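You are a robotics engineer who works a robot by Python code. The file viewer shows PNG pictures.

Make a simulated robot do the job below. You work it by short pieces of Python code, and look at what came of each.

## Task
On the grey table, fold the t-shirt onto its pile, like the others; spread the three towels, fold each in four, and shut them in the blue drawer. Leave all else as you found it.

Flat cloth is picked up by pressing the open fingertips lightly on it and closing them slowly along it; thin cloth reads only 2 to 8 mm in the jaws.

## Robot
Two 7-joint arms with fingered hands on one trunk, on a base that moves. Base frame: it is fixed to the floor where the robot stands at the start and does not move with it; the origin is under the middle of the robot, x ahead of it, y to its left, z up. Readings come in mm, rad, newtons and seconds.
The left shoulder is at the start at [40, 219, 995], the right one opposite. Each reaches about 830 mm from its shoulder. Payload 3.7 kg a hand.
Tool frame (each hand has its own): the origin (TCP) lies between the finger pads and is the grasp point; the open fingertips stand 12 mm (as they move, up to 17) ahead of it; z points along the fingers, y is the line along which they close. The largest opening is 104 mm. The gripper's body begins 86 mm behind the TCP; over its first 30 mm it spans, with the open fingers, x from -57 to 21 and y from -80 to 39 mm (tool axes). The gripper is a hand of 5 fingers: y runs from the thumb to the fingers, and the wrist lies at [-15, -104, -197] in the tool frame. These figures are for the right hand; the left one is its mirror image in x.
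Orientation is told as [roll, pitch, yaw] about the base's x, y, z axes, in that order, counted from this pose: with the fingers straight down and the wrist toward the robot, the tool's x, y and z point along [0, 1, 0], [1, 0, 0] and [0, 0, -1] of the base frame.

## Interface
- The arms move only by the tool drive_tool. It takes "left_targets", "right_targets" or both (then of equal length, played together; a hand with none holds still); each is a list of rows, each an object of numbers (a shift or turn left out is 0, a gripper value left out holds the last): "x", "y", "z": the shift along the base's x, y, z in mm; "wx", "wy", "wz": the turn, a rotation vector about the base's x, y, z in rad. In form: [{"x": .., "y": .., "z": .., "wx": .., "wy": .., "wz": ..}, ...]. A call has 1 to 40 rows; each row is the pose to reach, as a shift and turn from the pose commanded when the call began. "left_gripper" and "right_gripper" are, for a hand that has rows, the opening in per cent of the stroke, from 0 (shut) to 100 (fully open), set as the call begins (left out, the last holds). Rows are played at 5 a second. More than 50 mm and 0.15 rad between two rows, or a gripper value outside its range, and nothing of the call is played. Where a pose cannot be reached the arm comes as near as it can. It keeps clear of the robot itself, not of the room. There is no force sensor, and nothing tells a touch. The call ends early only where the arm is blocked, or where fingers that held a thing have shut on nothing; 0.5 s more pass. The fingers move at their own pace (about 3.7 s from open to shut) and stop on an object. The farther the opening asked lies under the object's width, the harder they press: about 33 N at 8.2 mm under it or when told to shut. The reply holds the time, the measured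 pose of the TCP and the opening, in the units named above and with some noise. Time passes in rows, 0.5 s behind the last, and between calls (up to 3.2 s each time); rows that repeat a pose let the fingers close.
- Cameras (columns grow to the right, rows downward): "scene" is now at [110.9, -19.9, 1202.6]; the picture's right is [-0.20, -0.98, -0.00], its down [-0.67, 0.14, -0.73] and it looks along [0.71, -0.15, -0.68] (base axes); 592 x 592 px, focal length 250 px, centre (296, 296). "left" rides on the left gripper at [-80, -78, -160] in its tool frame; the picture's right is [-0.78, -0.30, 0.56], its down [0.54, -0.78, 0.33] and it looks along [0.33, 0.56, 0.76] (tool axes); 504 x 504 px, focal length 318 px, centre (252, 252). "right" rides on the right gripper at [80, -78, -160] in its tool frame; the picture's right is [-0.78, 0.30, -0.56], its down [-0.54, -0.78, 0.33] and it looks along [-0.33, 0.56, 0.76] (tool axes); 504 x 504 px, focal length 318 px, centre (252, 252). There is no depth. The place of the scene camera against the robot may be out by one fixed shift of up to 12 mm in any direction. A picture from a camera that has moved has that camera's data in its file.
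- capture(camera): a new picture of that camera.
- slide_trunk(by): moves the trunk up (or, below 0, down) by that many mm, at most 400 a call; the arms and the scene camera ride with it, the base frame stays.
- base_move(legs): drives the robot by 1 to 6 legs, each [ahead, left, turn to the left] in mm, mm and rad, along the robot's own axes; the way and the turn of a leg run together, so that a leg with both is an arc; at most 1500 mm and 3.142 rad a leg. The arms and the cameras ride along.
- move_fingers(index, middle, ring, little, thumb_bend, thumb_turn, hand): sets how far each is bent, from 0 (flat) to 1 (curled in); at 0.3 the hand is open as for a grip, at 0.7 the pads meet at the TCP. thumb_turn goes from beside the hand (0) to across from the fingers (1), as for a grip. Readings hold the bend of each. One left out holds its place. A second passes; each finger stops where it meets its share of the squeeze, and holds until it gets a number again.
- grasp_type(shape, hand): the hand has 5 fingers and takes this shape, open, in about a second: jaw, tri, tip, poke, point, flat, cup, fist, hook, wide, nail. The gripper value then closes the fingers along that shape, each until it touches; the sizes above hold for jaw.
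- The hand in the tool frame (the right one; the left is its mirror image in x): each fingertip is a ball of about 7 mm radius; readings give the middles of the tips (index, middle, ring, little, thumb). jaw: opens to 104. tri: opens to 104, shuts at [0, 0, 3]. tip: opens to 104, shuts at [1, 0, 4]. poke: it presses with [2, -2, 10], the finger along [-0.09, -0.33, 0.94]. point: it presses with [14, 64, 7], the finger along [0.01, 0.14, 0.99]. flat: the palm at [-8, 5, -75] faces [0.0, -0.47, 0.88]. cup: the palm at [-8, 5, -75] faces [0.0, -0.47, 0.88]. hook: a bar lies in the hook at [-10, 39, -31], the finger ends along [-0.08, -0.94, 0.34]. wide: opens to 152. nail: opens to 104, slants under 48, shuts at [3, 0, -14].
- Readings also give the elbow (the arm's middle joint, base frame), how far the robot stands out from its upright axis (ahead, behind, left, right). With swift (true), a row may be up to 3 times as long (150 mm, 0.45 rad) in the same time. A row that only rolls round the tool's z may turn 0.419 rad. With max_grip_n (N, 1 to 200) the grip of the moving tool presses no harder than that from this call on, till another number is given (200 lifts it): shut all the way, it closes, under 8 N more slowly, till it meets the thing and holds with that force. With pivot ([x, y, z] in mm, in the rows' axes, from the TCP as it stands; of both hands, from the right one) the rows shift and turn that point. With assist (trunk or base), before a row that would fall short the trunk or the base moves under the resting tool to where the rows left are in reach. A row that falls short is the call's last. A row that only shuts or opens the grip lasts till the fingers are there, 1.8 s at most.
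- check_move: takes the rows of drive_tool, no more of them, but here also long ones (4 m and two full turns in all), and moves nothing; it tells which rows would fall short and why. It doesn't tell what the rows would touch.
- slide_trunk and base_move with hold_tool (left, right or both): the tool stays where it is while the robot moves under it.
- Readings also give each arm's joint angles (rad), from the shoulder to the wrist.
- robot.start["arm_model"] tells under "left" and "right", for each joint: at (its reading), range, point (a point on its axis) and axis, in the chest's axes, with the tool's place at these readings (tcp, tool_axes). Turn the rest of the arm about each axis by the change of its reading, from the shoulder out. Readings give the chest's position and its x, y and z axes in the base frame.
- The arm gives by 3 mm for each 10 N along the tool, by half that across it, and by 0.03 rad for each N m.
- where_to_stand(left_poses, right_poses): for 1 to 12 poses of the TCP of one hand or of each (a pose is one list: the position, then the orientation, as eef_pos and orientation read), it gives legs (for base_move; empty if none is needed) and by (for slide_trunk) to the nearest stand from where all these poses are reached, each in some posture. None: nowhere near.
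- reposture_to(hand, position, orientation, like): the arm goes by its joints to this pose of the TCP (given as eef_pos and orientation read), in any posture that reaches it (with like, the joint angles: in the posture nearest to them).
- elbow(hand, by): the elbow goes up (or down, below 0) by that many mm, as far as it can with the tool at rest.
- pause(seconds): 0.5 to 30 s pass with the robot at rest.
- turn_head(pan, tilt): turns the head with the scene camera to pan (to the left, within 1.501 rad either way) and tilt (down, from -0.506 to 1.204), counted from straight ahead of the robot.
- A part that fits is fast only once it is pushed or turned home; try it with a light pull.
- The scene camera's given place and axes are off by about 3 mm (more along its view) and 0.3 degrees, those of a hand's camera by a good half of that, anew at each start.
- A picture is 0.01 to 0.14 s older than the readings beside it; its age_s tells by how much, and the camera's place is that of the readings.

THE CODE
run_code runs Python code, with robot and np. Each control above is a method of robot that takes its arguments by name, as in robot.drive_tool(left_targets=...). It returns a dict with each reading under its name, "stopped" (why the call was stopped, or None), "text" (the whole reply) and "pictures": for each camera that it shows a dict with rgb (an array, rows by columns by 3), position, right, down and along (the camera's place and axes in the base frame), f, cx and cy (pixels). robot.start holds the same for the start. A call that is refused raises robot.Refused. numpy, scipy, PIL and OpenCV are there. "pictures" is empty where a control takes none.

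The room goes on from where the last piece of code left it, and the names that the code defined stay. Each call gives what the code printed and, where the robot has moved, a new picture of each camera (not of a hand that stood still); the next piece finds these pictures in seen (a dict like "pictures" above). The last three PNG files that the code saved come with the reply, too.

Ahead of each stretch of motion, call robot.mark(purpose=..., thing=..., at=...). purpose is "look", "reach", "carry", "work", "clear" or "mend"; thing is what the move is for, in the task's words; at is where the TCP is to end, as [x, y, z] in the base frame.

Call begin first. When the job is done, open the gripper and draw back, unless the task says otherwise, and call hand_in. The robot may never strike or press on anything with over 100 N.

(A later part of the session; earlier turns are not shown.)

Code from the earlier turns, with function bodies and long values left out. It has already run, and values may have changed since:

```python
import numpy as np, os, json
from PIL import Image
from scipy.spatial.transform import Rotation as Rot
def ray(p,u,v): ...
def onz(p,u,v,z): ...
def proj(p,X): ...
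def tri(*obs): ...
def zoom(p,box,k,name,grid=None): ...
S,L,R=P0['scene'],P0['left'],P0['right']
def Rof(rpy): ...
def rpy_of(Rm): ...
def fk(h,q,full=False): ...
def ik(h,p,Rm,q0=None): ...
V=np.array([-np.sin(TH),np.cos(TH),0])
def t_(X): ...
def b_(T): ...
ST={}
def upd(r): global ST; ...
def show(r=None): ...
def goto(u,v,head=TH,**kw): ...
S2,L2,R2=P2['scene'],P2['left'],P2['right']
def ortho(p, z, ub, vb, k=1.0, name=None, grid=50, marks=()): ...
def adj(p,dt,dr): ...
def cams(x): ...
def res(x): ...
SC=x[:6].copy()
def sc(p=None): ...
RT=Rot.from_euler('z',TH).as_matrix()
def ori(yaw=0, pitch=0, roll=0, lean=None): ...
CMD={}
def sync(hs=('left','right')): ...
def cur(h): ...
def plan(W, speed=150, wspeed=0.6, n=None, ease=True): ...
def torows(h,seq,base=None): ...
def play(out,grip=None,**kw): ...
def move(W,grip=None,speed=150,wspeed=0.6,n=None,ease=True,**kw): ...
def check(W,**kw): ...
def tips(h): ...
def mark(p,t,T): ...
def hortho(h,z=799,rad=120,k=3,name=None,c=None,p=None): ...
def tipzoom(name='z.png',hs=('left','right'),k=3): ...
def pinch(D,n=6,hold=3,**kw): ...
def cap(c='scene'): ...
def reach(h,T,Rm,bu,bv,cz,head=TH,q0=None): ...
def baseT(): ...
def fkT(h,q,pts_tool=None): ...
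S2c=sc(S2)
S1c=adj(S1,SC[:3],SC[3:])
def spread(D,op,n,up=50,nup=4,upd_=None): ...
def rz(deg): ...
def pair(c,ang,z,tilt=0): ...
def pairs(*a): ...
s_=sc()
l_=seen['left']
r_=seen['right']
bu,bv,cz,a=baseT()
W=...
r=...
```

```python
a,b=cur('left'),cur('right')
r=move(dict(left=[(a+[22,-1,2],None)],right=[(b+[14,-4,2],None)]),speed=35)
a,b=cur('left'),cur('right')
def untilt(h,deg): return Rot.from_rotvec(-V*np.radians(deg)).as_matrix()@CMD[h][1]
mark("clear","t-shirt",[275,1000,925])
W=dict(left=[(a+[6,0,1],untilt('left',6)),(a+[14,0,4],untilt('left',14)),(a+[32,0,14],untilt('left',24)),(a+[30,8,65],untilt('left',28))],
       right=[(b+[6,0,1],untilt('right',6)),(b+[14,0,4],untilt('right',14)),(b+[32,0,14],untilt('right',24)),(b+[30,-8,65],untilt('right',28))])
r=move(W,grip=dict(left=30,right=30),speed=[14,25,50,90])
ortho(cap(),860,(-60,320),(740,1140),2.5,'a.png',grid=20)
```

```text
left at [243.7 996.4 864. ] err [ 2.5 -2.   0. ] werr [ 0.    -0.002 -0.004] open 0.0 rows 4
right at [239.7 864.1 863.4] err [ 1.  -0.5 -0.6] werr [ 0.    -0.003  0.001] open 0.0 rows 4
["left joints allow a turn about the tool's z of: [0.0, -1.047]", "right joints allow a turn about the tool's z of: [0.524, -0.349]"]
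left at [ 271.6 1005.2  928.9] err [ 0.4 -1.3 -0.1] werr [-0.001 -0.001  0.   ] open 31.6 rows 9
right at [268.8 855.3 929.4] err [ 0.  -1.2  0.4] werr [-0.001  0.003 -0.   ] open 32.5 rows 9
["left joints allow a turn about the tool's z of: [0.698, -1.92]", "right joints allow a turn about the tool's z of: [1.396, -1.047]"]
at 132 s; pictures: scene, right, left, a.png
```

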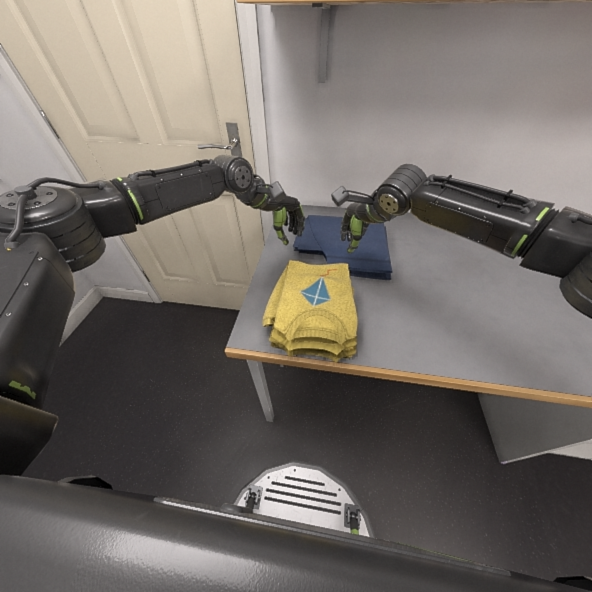

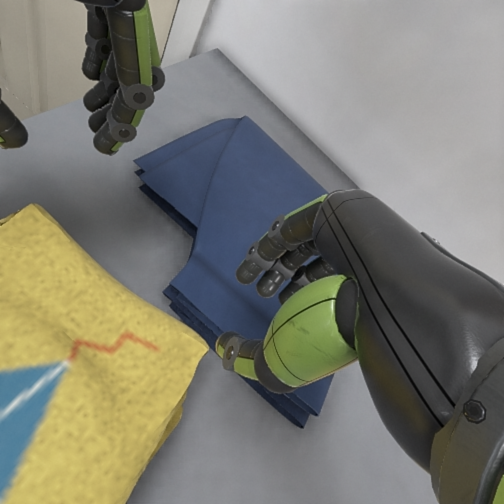

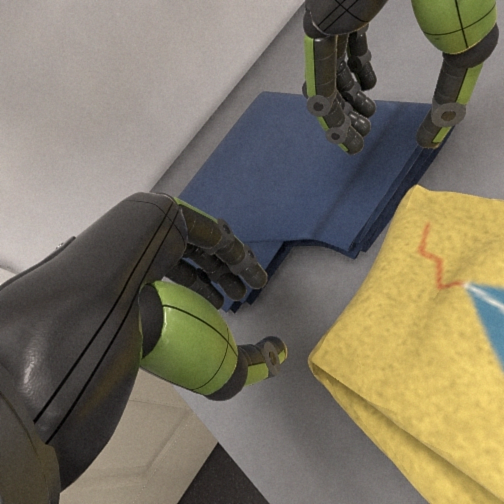

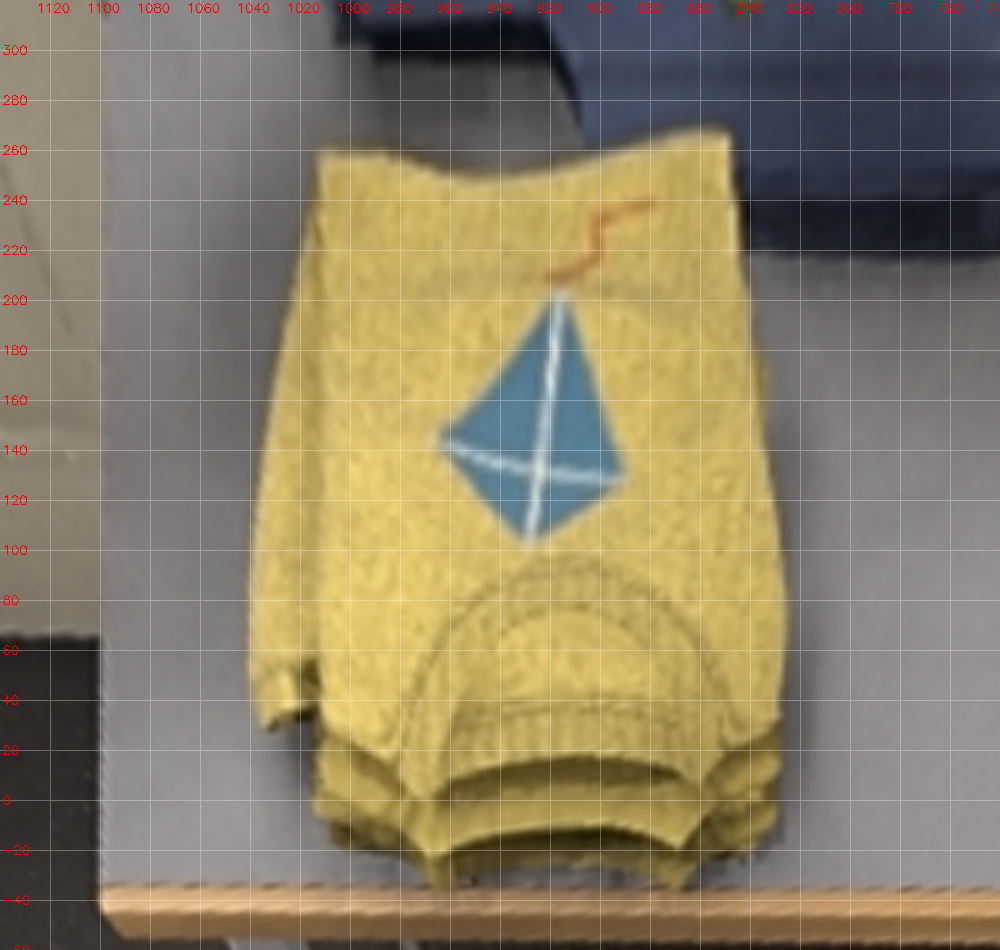

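```python
s_=sc();l_=seen['left'];r_=seen['right']
zoom(s_,(245,245,385,375),8,'a.png',10)
zoom(l_,(290,160,504,504),3,'b.png',20)
f=lambda u,v,z=860:proj(s_,b_([u,v,z]))
for n,o in dict(kite=((s_,*f(203,916)),(l_,466,286),(r_,67,362)),cl=((s_,*f(259,1011)),(l_,310,360),(r_,33,204)),cr=((s_,*f(266,849)),(l_,415,186),(r_,208,349)),tail=((s_,*f(239,878)),(l_,428,225),(r_,157,349))).items():
    X,e=tri(*o);print(n,t_(X).round(),e)
```

```text
kite [195. 915. 866.] [1.1, 3.8, 3.4]
cl [ 258. 1011.  859.] [1.3, 3.5, 2.4]
cr [259. 849. 864.] [1.2, 3.7, 2.8]
tail [236. 878. 861.] [1.1, 3.8, 2.9]
at 132 s; pictures: a.png, b.png
```

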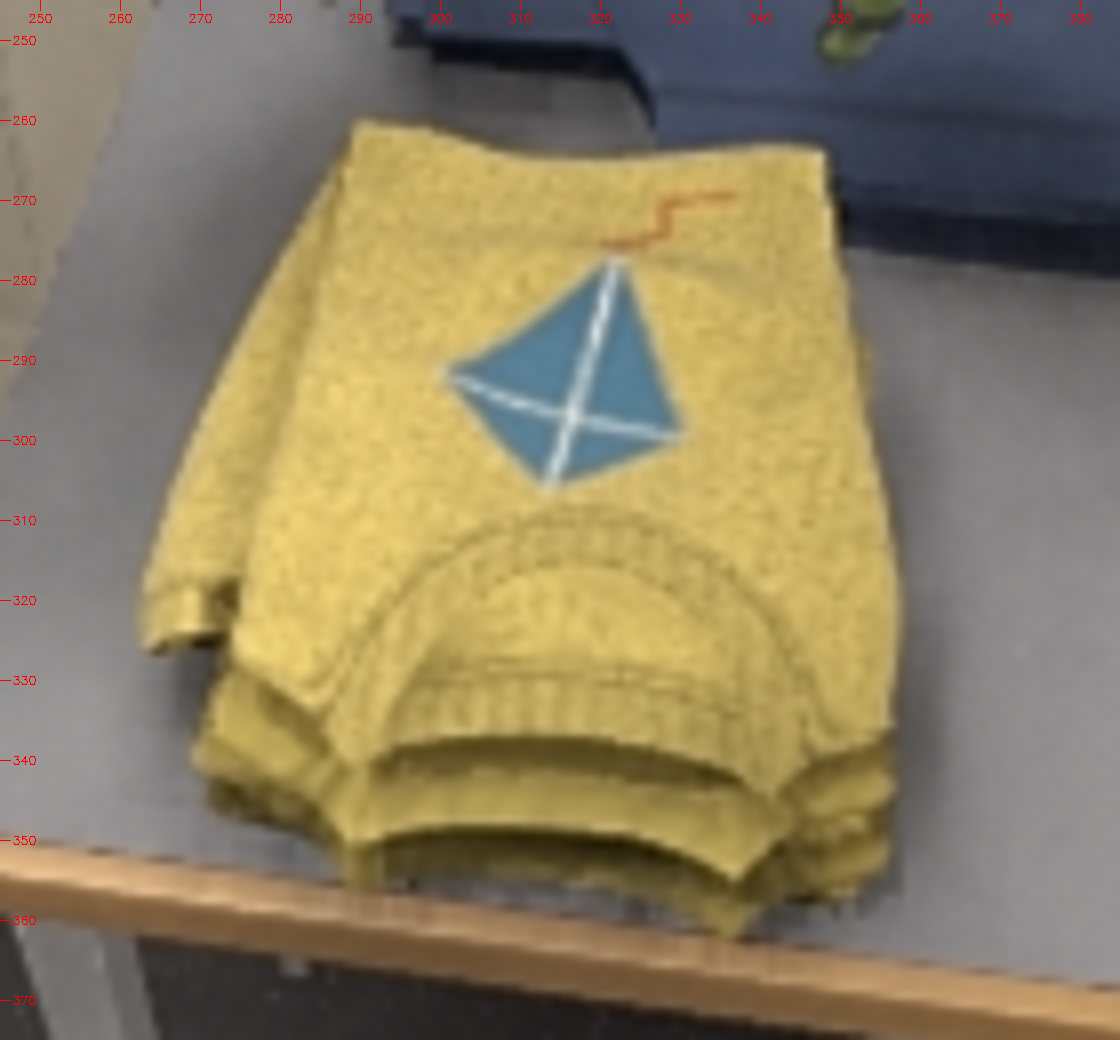

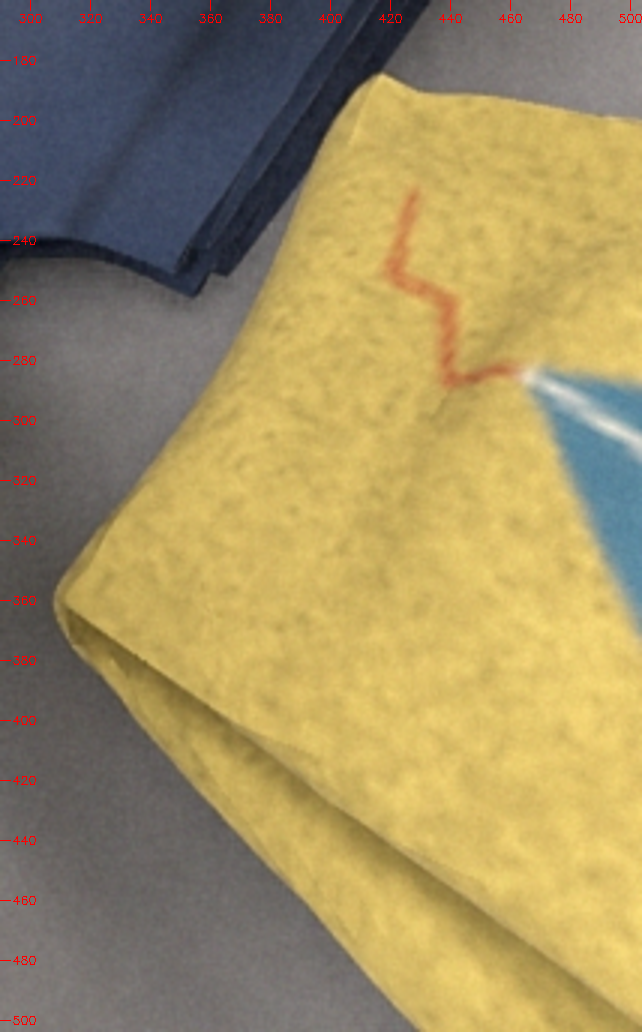

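```python
mark("work","t-shirt pile",[55,1086,843])
W=dict(left=[([150,1100,925],ori(-70)),([60,1122,885],ori(-90)),([55,1120,843],None),([55,1086,843],None),([55,1100,850],None),([50,1120,930],None)],
       right=[([150,770,925],ori(65)),([60,745,885],ori(90)),([55,750,850],None),([55,760,850],None),([55,748,855],None),([50,730,930],None)])
sp=[130,130,70,25,50,120]
r=check(W,speed=sp,wspeed=.7)
if 'every row' in r['text']:
    W1={h:W[h][:4] for h in W};r=move(W1,grip=dict(left=100,right=100),speed=sp[:4],wspeed=.7)
    ortho(cap(),860,(-60,320),(740,1140),2.5,'a.png',grid=20)
```

```text
26 every row is in reach
left fingertips at the last pose, as now bent (base frame): [[879.0, 1090.0, 926.0], [896.0, 1088.0, 926.0], [912.0, 1086.0, 930.0], [927.0, 1083.0, 942.0], [888.0, 1135.0, 927.0]]
right fingertips at the last pose, as now bent (base frame): [[852.0, 746.0, 926.0], [869.0, 745.0, 926.0], [886.0, 744.0, 930.0], [901.0, 744.0, 942.0], [855.0, 699.0, 927.0]]
left at [  54.7 1085.2  843.3] err [-0.3 -0.8  0.3] werr [-0.002 -0.003  0.004] open 96.5 rows 22
right at [ 55.3 759.2 850.1] err [ 0.3 -0.8  0.1] werr [ 0.004 -0.002  0.   ] open 97.2 rows 22
["left joints allow a turn about the tool's z of: [2.443, -3.316]", "right joints allow a turn about the tool's z of: [3.142, -2.618]"]
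at 138 s; pictures: scene, right, left, a.png
```

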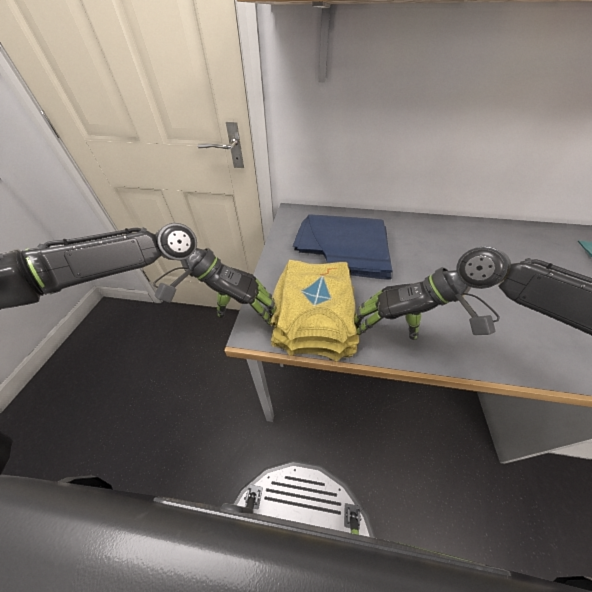

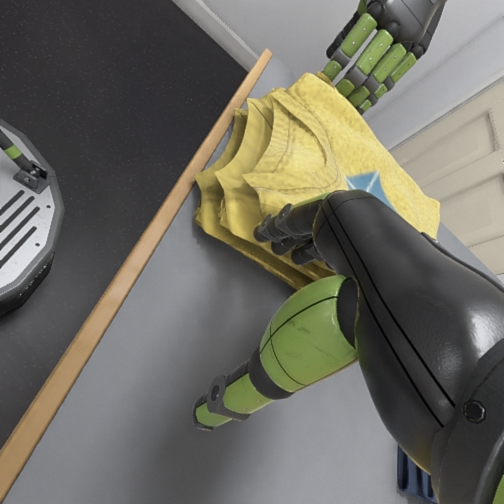

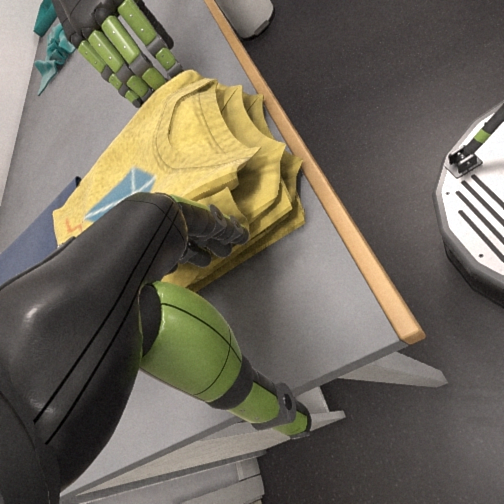

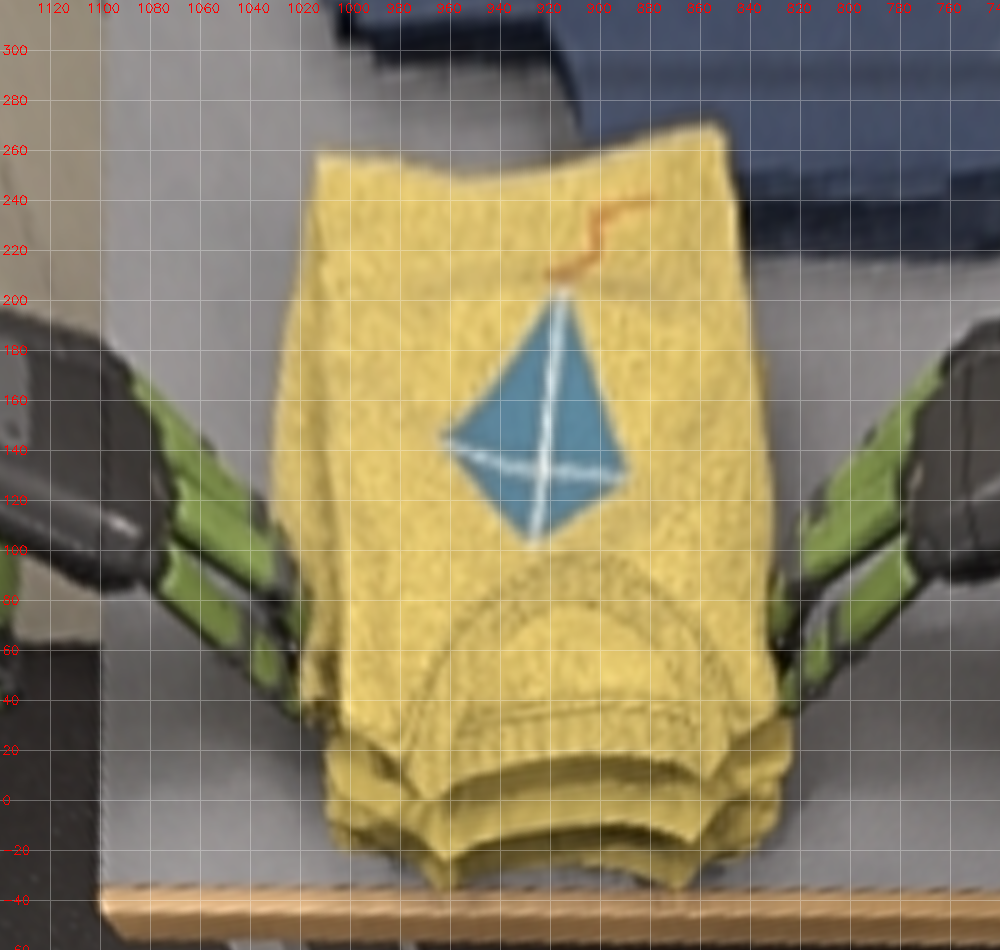

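```python
mark("clear","t-shirt pile",[60,1200,1020])
W=dict(left=[([55,1102,850],None),([55,1140,930],ori(-80)),([60,1210,1020],ori(-50))],
       right=[([55,746,855],None),([55,700,930],ori(80)),([60,590,1020],ori(50))])
r=move(W,speed=[60,140,170],wspeed=.7)
p=cap();ortho(p,860,(-60,320),(740,1140),2.5,'a.png',grid=20)
```

```text
left at [  60.5 1208.9 1020.1] err [ 0.5 -1.1  0.1] werr [-0.004 -0.001  0.006] open 96.6 rows 9
right at [  60.6  588.1 1020. ] err [ 0.6 -1.9  0. ] werr [ 0.004 -0.001  0.   ] open 101.6 rows 9
["left joints allow a turn about the tool's z of: [2.618, -3.316]", "right joints allow a turn about the tool's z of: [3.316, -2.618]"]
at 143 s; pictures: scene, right, left, a.png
```

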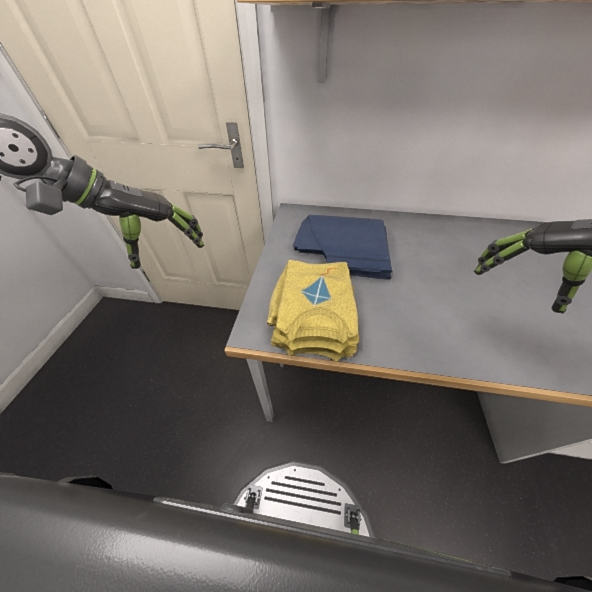

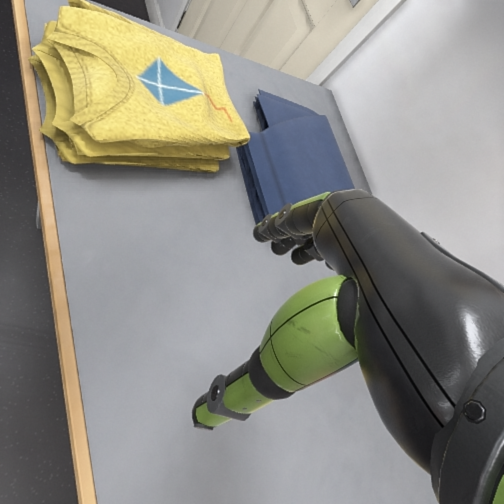

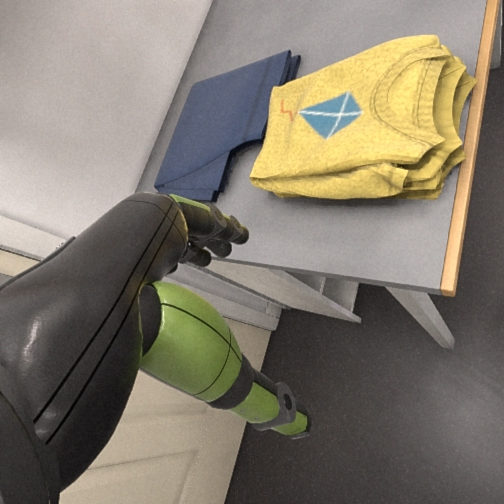

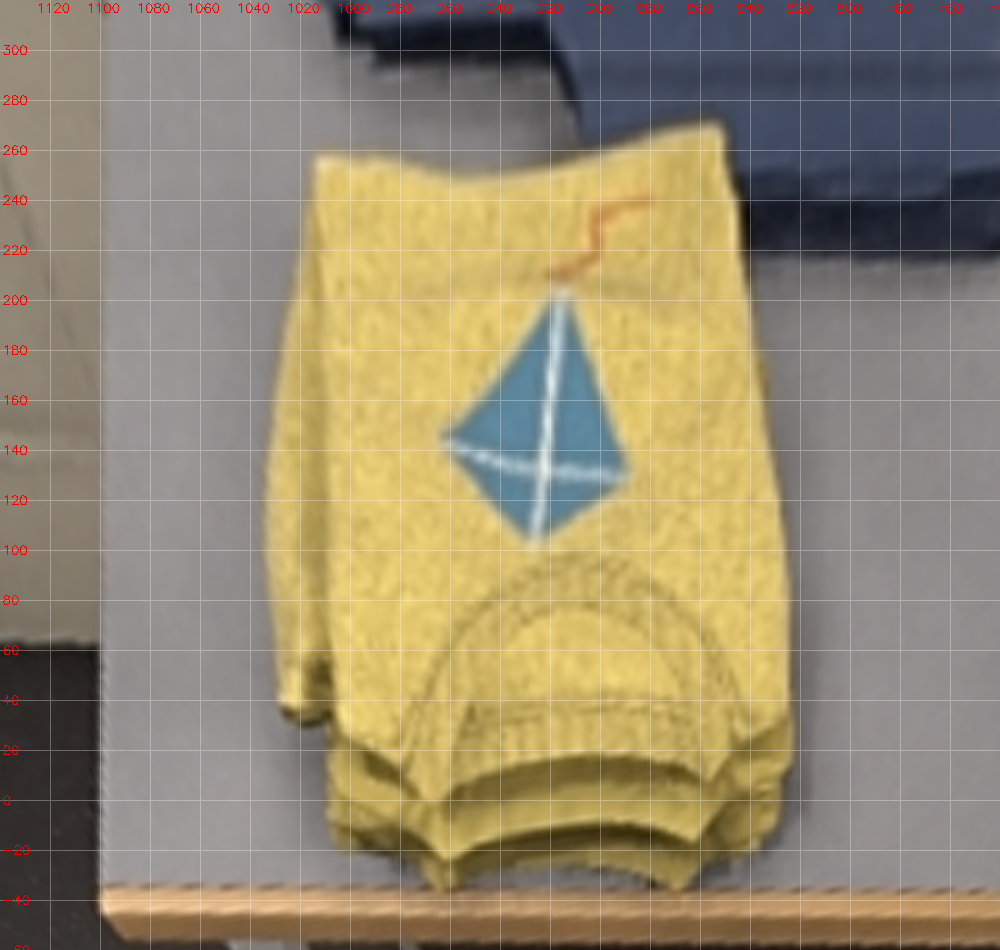

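```python
mark("reach","towels",[60,-65,1020])
goto(-370,-70);sync()
upd(robot.turn_head(pan=0.0,tilt=0.85))
show()
p=cap();P3=dict(scene=p,left=cap('left'),right=cap('right'))
ortho(p,802,(-30,700),(-700,300),1.5,'a.png')
```

```text
t 150.7 stopped None base [376.6, -33.3, -0.075] chest z 1135.8
left T [  70.2  248.2 1019.6] rpy [-0.002, -0.002, -0.941] open 96.6 jaw q [1.751, 1.36, -1.51, 1.871, 1.901, -1.175, -0.361] elb [-245.  464. 1153.]
right T [  74.4 -371.9 1019.7] rpy [0.0, -0.004, 0.805] open 101.6 jaw q [1.63, 1.347, -1.374, 1.852, 1.888, -1.204, -0.377] elb [-239. -586. 1146.]
at 153 s; pictures: scene, right, left, a.png
```

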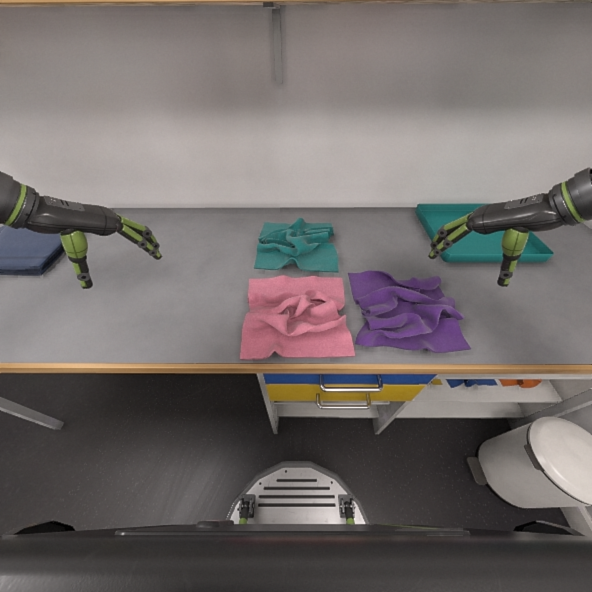

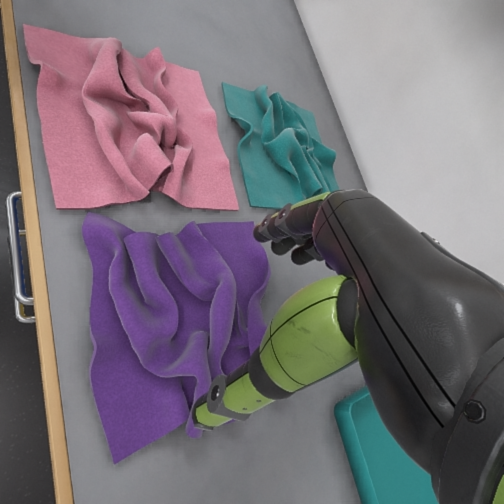

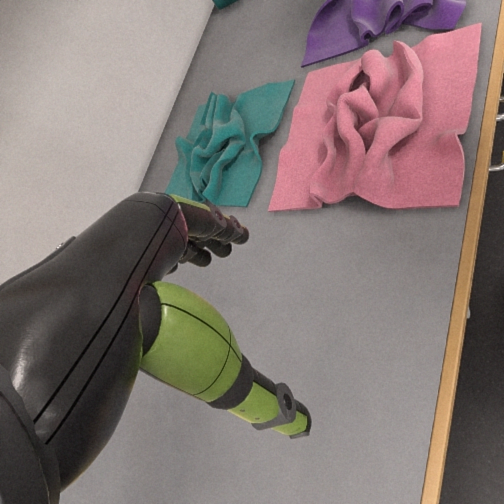

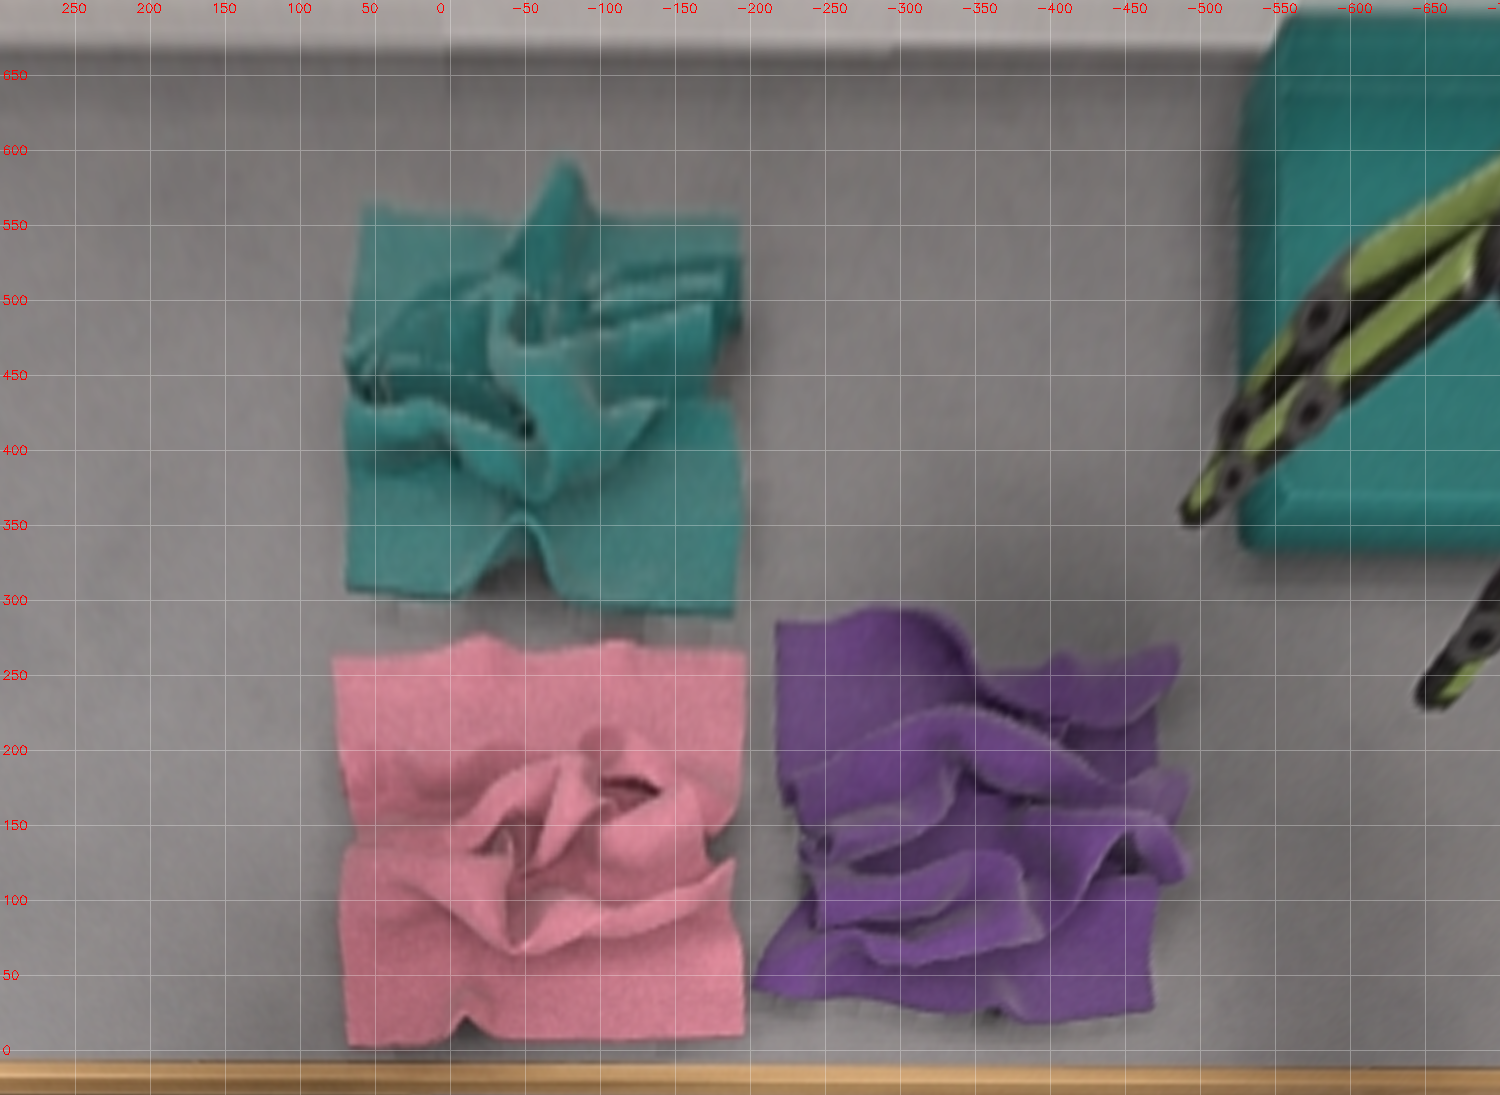

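```python
S3=P3['scene'];S0c=adj(S,SC[:3],SC[3:])
# shelf front edge as a line along v: intersect rays in the u-z plane
def uz(p,px,py):
    o,d=ray(p,px,py);o=t_(o);d=RT.T@d;return o[[0,2]],d[[0,2]]/np.linalg.norm(d[[0,2]])
def tri2(*obs):
    A=np.zeros((2,2));b=np.zeros(2)
    for ob in obs:
        o,d=uz(*ob);M=np.eye(2)-np.outer(d,d);A+=M;b+=M@o
    return np.linalg.solve(A,b).round()
zoom(S,(150,0,350,40),6,'a.png',10);zoom(S3,(200,0,400,40),6,'b.png',10);zoom(S2,(300,40,500,90),6,'c.png',10)
Image.fromarray(np.vstack([np.array(Image.open(n)) for n in('a.png','b.png','c.png')])).save('a.png');os.remove('c.png')
print(tri2((S2c,400,76),(S1c,500,162),(S3,296,3)))
zoom(P3['left'],(150,60,320,230),6,'b.png',20)
zoom(P3['right'],(200,60,370,230),6,'c.png',20)
```

```text
[ 434. 1334.]
at 153 s; pictures: a.png, b.png, c.png
```

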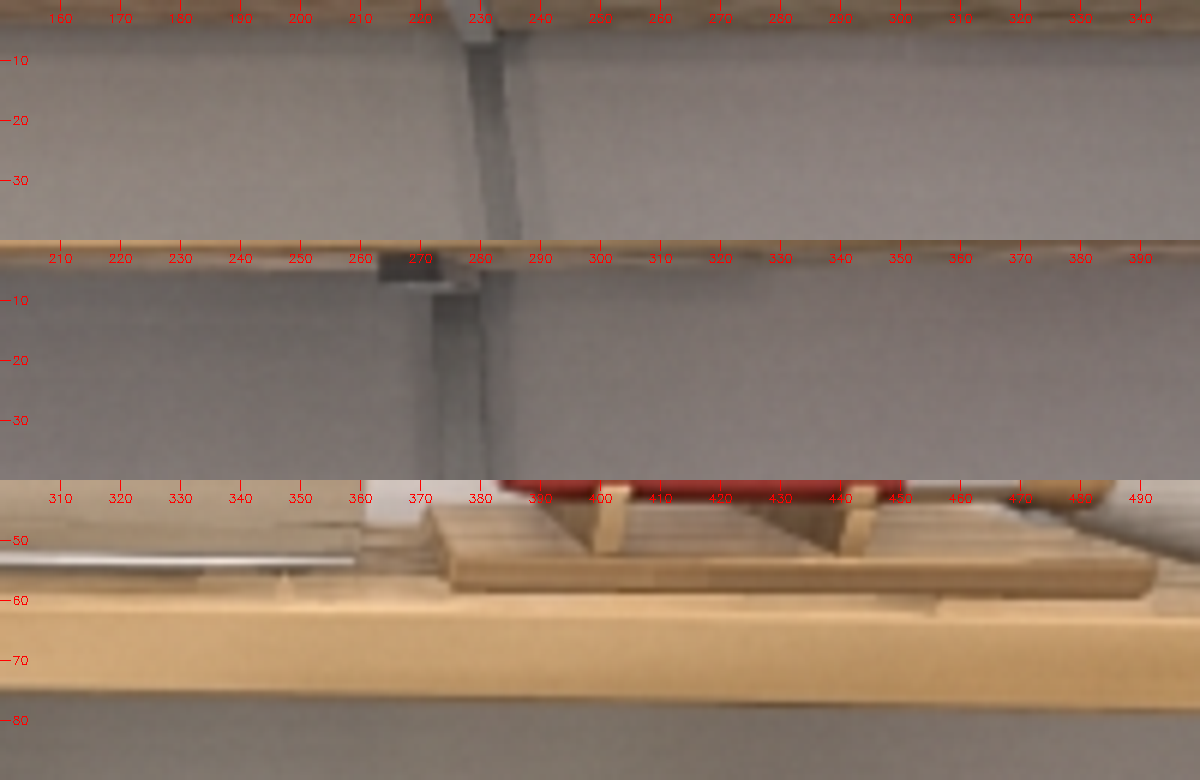

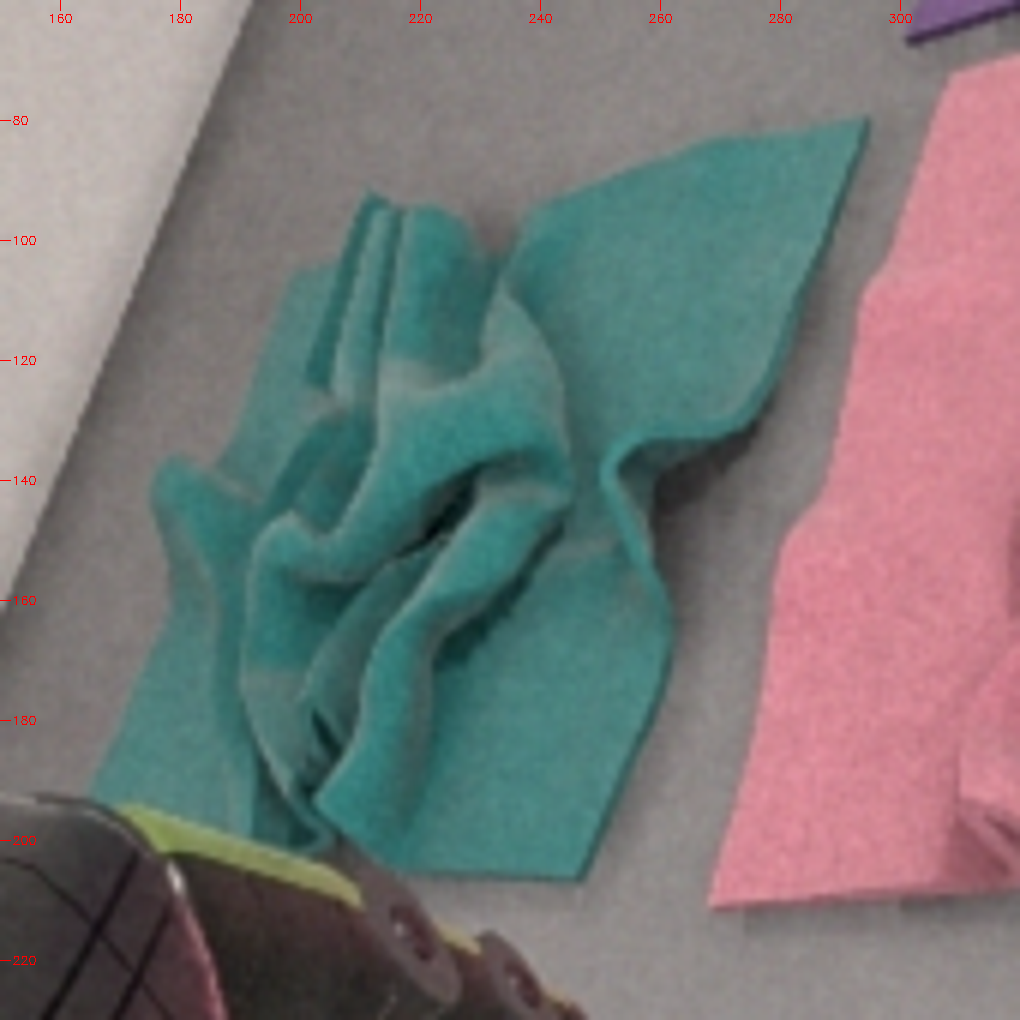

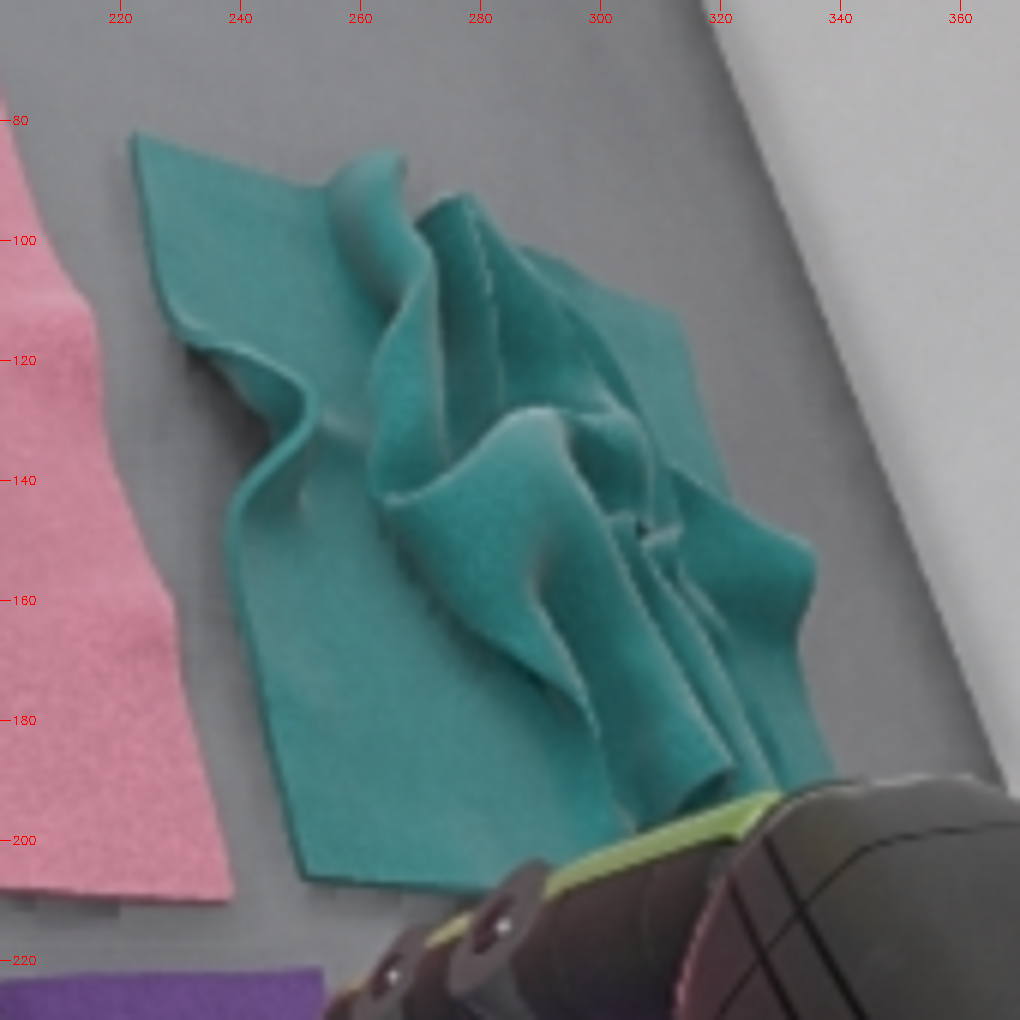

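```python
L3,R3=P3['left'],P3['right']
cl=t_(tri((L3,247,206.5),(R3,222,81.5),(S3,254.5,269))[0]);cr=t_(tri((L3,294.5,80),(R3,251,206.5),(S3,339,272))[0]);print(cl,cr)
mark("reach","teal towel",[333,48,812])
W=dict(left=[([250,110,930],ori(-28)),([333,47,834],ori(-18))],right=[([245,-230,930],ori(28)),([320,-166,834],ori(18))])
r=check({h:W[h]+[(np.array(W[h][-1][0])+[14,0,-25],None)] for h in W})
if 'every row' in r['text']:
    r=move(W,grip=dict(left=36,right=36),speed=[170,110])
    hortho('left',z=802,name='a.png',p=cap('left'));hortho('right',z=802,name='b.png',p=cap('right'))
```

```text
[313.22014265  70.30243411 795.2       ] [ 295.89272098 -191.30561328  794.8       ]
14 every row is in reach
left fingertips at the last pose, as now bent (base frame): [[1152.0, -9.0, 806.0], [1159.0, 7.0, 806.0], [1166.0, 22.0, 810.0], [1168.0, 38.0, 829.0], [1044.0, 42.0, 807.0]]
right fingertips at the last pose, as now bent (base frame): [[1125.0, -172.0, 806.0], [1130.0, -189.0, 805.0], [1134.0, -205.0, 809.0], [1136.0, -220.0, 828.0], [1013.0, -206.0, 807.0]]
left at [332.6  45.4 834. ] err [-0.4 -1.6  0. ] werr [ 0.001 -0.004 -0.003] open 37.4 rows 14
right at [ 319.5 -166.7  833.7] err [-0.5 -0.7 -0.3] werr [ 0.  0. -0.] open 37.7 rows 14
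["left joints allow a turn about the tool's z of: [0.349, -1.047]", "right joints allow a turn about the tool's z of: [1.222, -0.524]"]
at 158 s; pictures: scene, right, left, a.png, b.png
```

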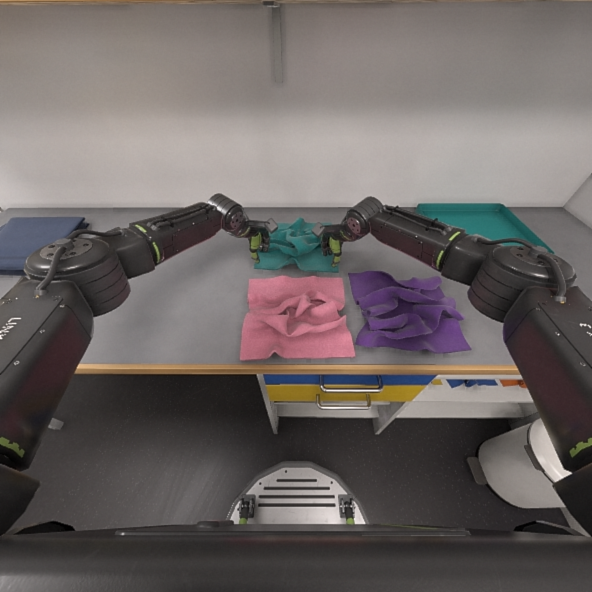

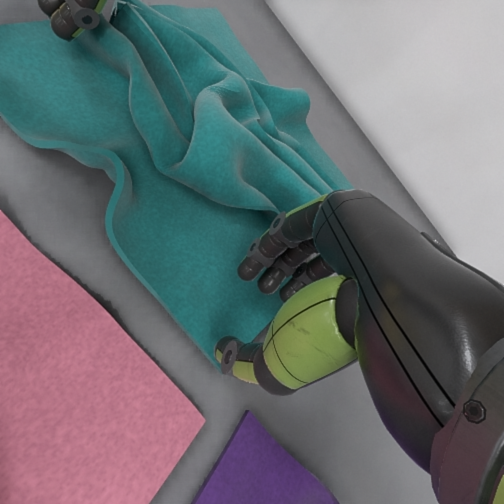

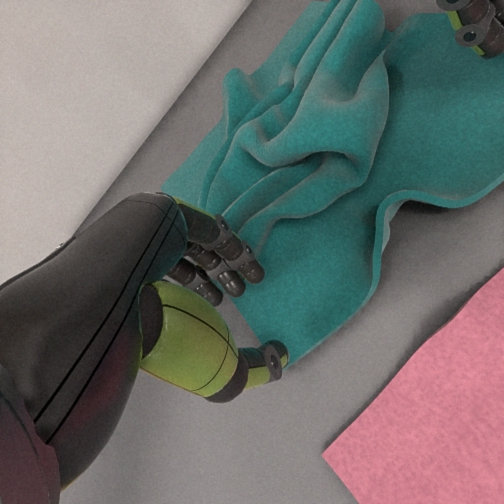

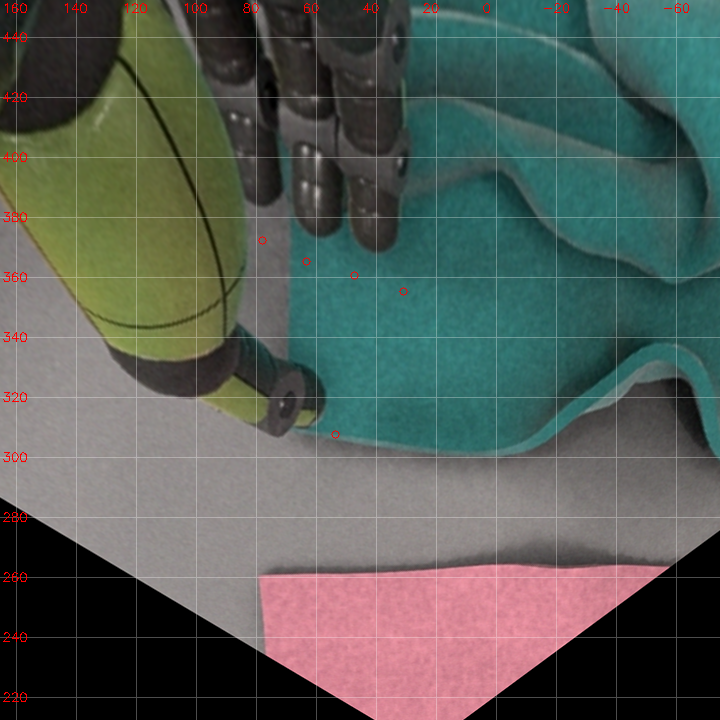

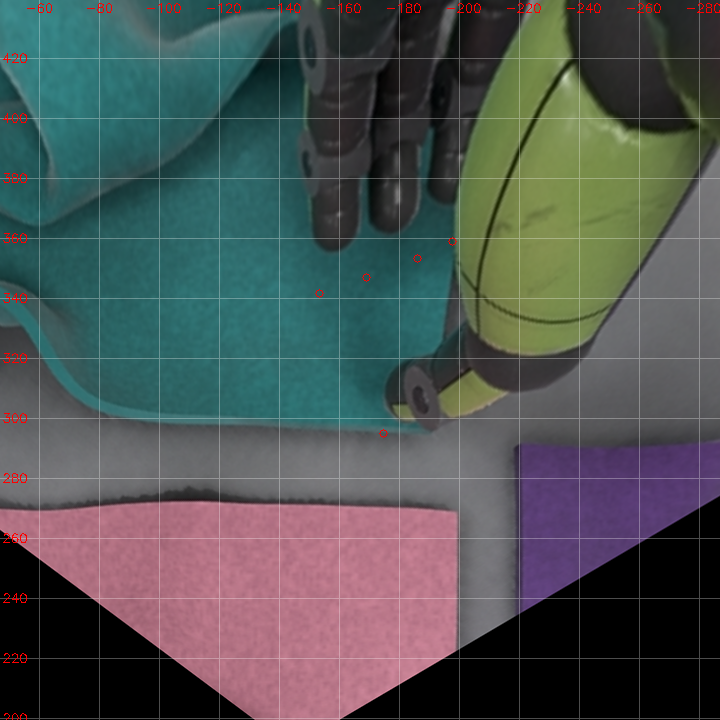

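```python
r=move(dict(left=[([338,48,809],None)],right=[([328,-168,809],None)]),speed=35)
def dz(): return [round(ST[h+'_eef_pos'][2]-CMD[h][0][2],1) for h in('left','right')]
print(dz())
if min(dz())>1.0:
    r=pinch(dict(left=[8,-2,0],right=[8,2,0]),n=4,hold=5)
    mark("work","teal towel",[60,470,815])
    r=move(dict(left=[([342,56,860],None),([335,64,930],ori(-14,-10))],right=[([334,-176,860],None),([335,-184,930],ori(14,-10))]),speed=110)
```

```text
left at [338.5  47.2 809.8] err [ 0.5 -0.8  0.8] werr [ 0.001 -0.004 -0.003] open 37.5 rows 4
right at [ 328.3 -168.9  810.9] err [ 0.3 -0.9  1.9] werr [ 0.001 -0.002  0.002] open 38.1 rows 4
["left joints allow a turn about the tool's z of: [0.175, -0.873]", "right joints allow a turn about the tool's z of: [1.047, -0.349]"]
[np.float64(0.8), np.float64(1.9)]
at 159 s; pictures: scene, right, left
```

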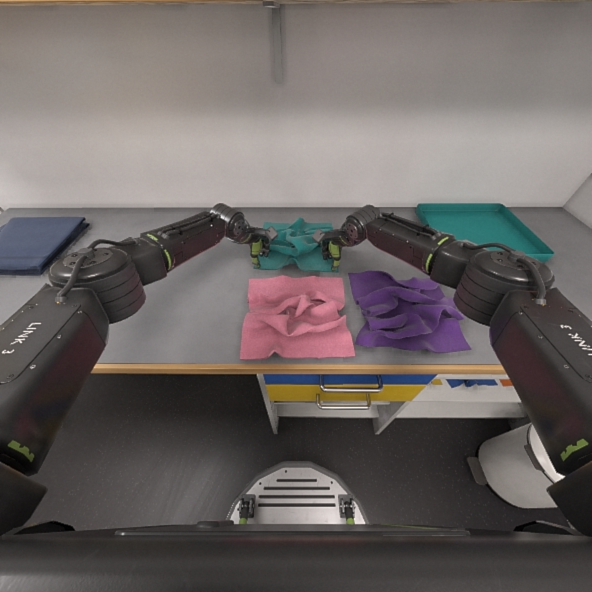

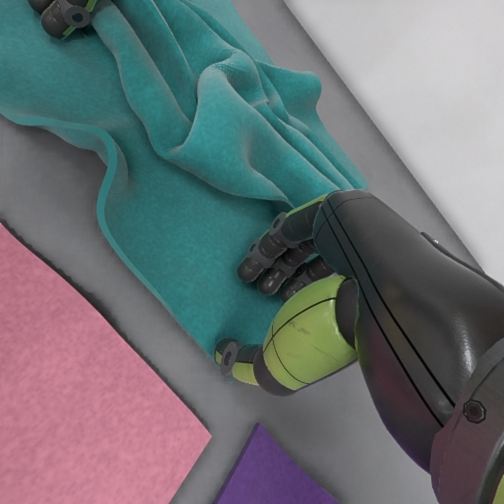

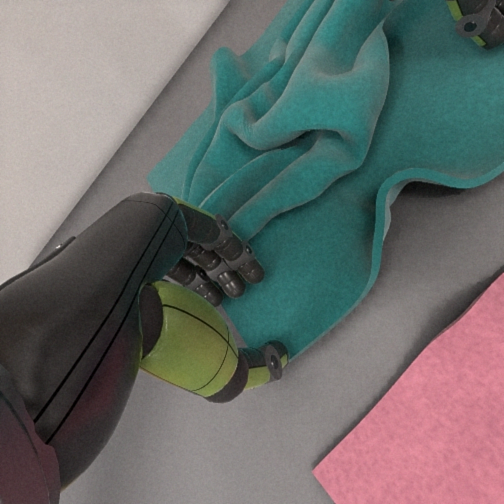

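```python
def pinch(D,n=4,hold=5,**kw):
    out={}
    for h,d in D.items():
        p,Q=CMD[h];d=RT@np.array(d,float)
        out[h]=[(p+d*[min(1,(i+1)/n),min(1,(i+1)/n),1],Q) for i in range(n+hold)]
    return play(out,grip={h:0 for h in D},**kw)
r=pinch(dict(left=[6,-2,-2.2],right=[6,2,-1.2]),n=4,hold=5)
mark("work","teal towel",[60,470,815])
r=move(dict(left=[([342,54,860],None),([330,62,950],ori(-14,-12))],right=[([334,-174,860],None),([330,-182,950],ori(14,-12))]),speed=110)
```

```text
left at [344.3  44.  809.9] err [ 0.3 -2.   3.1] werr [-0.    -0.007 -0.005] open 0.0 rows 9
right at [ 334.1 -167.   811.1] err [ 0.1 -1.   3.3] werr [ 0.001 -0.004 -0.   ] open 0.0 rows 9
["left joints allow a turn about the tool's z of: [0.0, -0.873]", "right joints allow a turn about the tool's z of: [0.873, -0.175]"]
left at [329.6  61.2 950.5] err [-0.4 -0.8  0.5] werr [ 0.002  0.001 -0.001] open 0.0 rows 7
right at [ 329.9 -183.2  950.3] err [-0.1 -1.2  0.3] werr [-0.001  0.003  0.004] open 0.0 rows 7
["left joints allow a turn about the tool's z of: [1.047, -1.571]", "right joints allow a turn about the tool's z of: [1.571, -1.047]"]
at 164 s; pictures: scene, right, left
```

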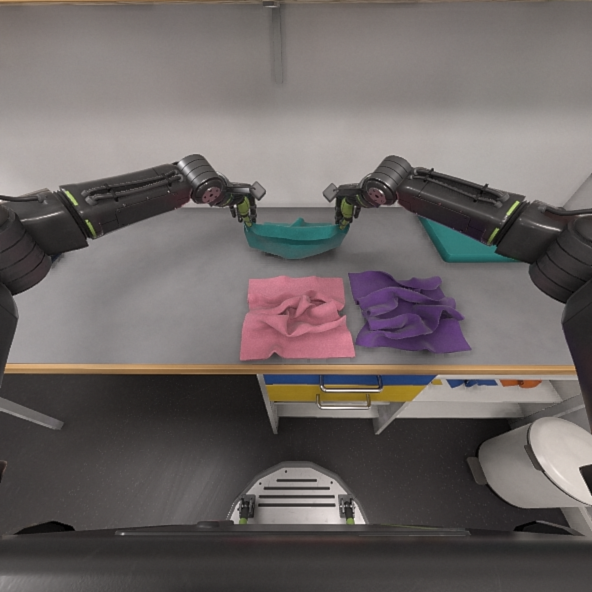

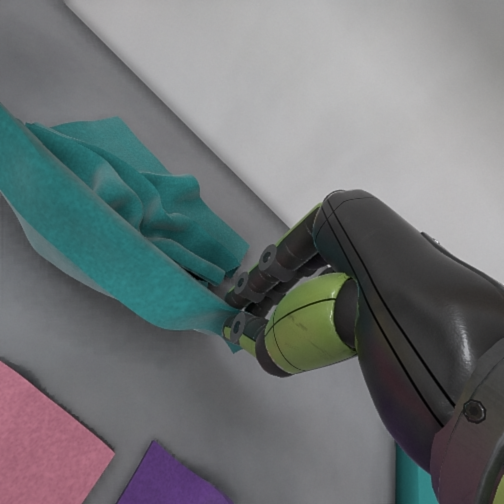

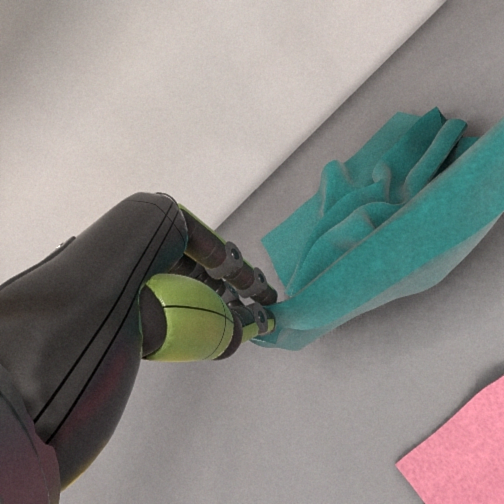

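```python
W=dict(left=[([340,66,1100],ori(-8,-26)),([345,68,1265],ori(-5,-40))],right=[([340,-186,1100],ori(8,-26)),([345,-188,1265],ori(5,-40))])
r=check(W)
if 'every row' in r['text']: r=move(W,speed=150)
```

```text
11 every row is in reach
left fingertips at the last pose, as now bent (base frame): [[1108.0, 32.0, 1266.0], [1109.0, 53.0, 1265.0], [1104.0, 68.0, 1266.0], [1099.0, 84.0, 1275.0], [1098.0, 40.0, 1259.0]]
right fingertips at the last pose, as now bent (base frame): [[1084.0, -208.0, 1264.0], [1085.0, -225.0, 1263.0], [1080.0, -243.0, 1265.0], [1074.0, -257.0, 1275.0], [1072.0, -215.0, 1254.0]]
left at [ 345.1   65.8 1265.8] err [ 0.1 -2.2  0.8] werr [0.002 0.003 0.002] open 0.0 rows 11
right at [ 345.  -188.1 1265.4] err [-0.  -0.1  0.4] werr [ 0.004 -0.002 -0.004] open 0.0 rows 11
["left joints allow a turn about the tool's z of: [1.222, -1.396]", "right joints allow a turn about the tool's z of: [1.396, -1.222]"]
at 167 s; pictures: scene, right, left
```

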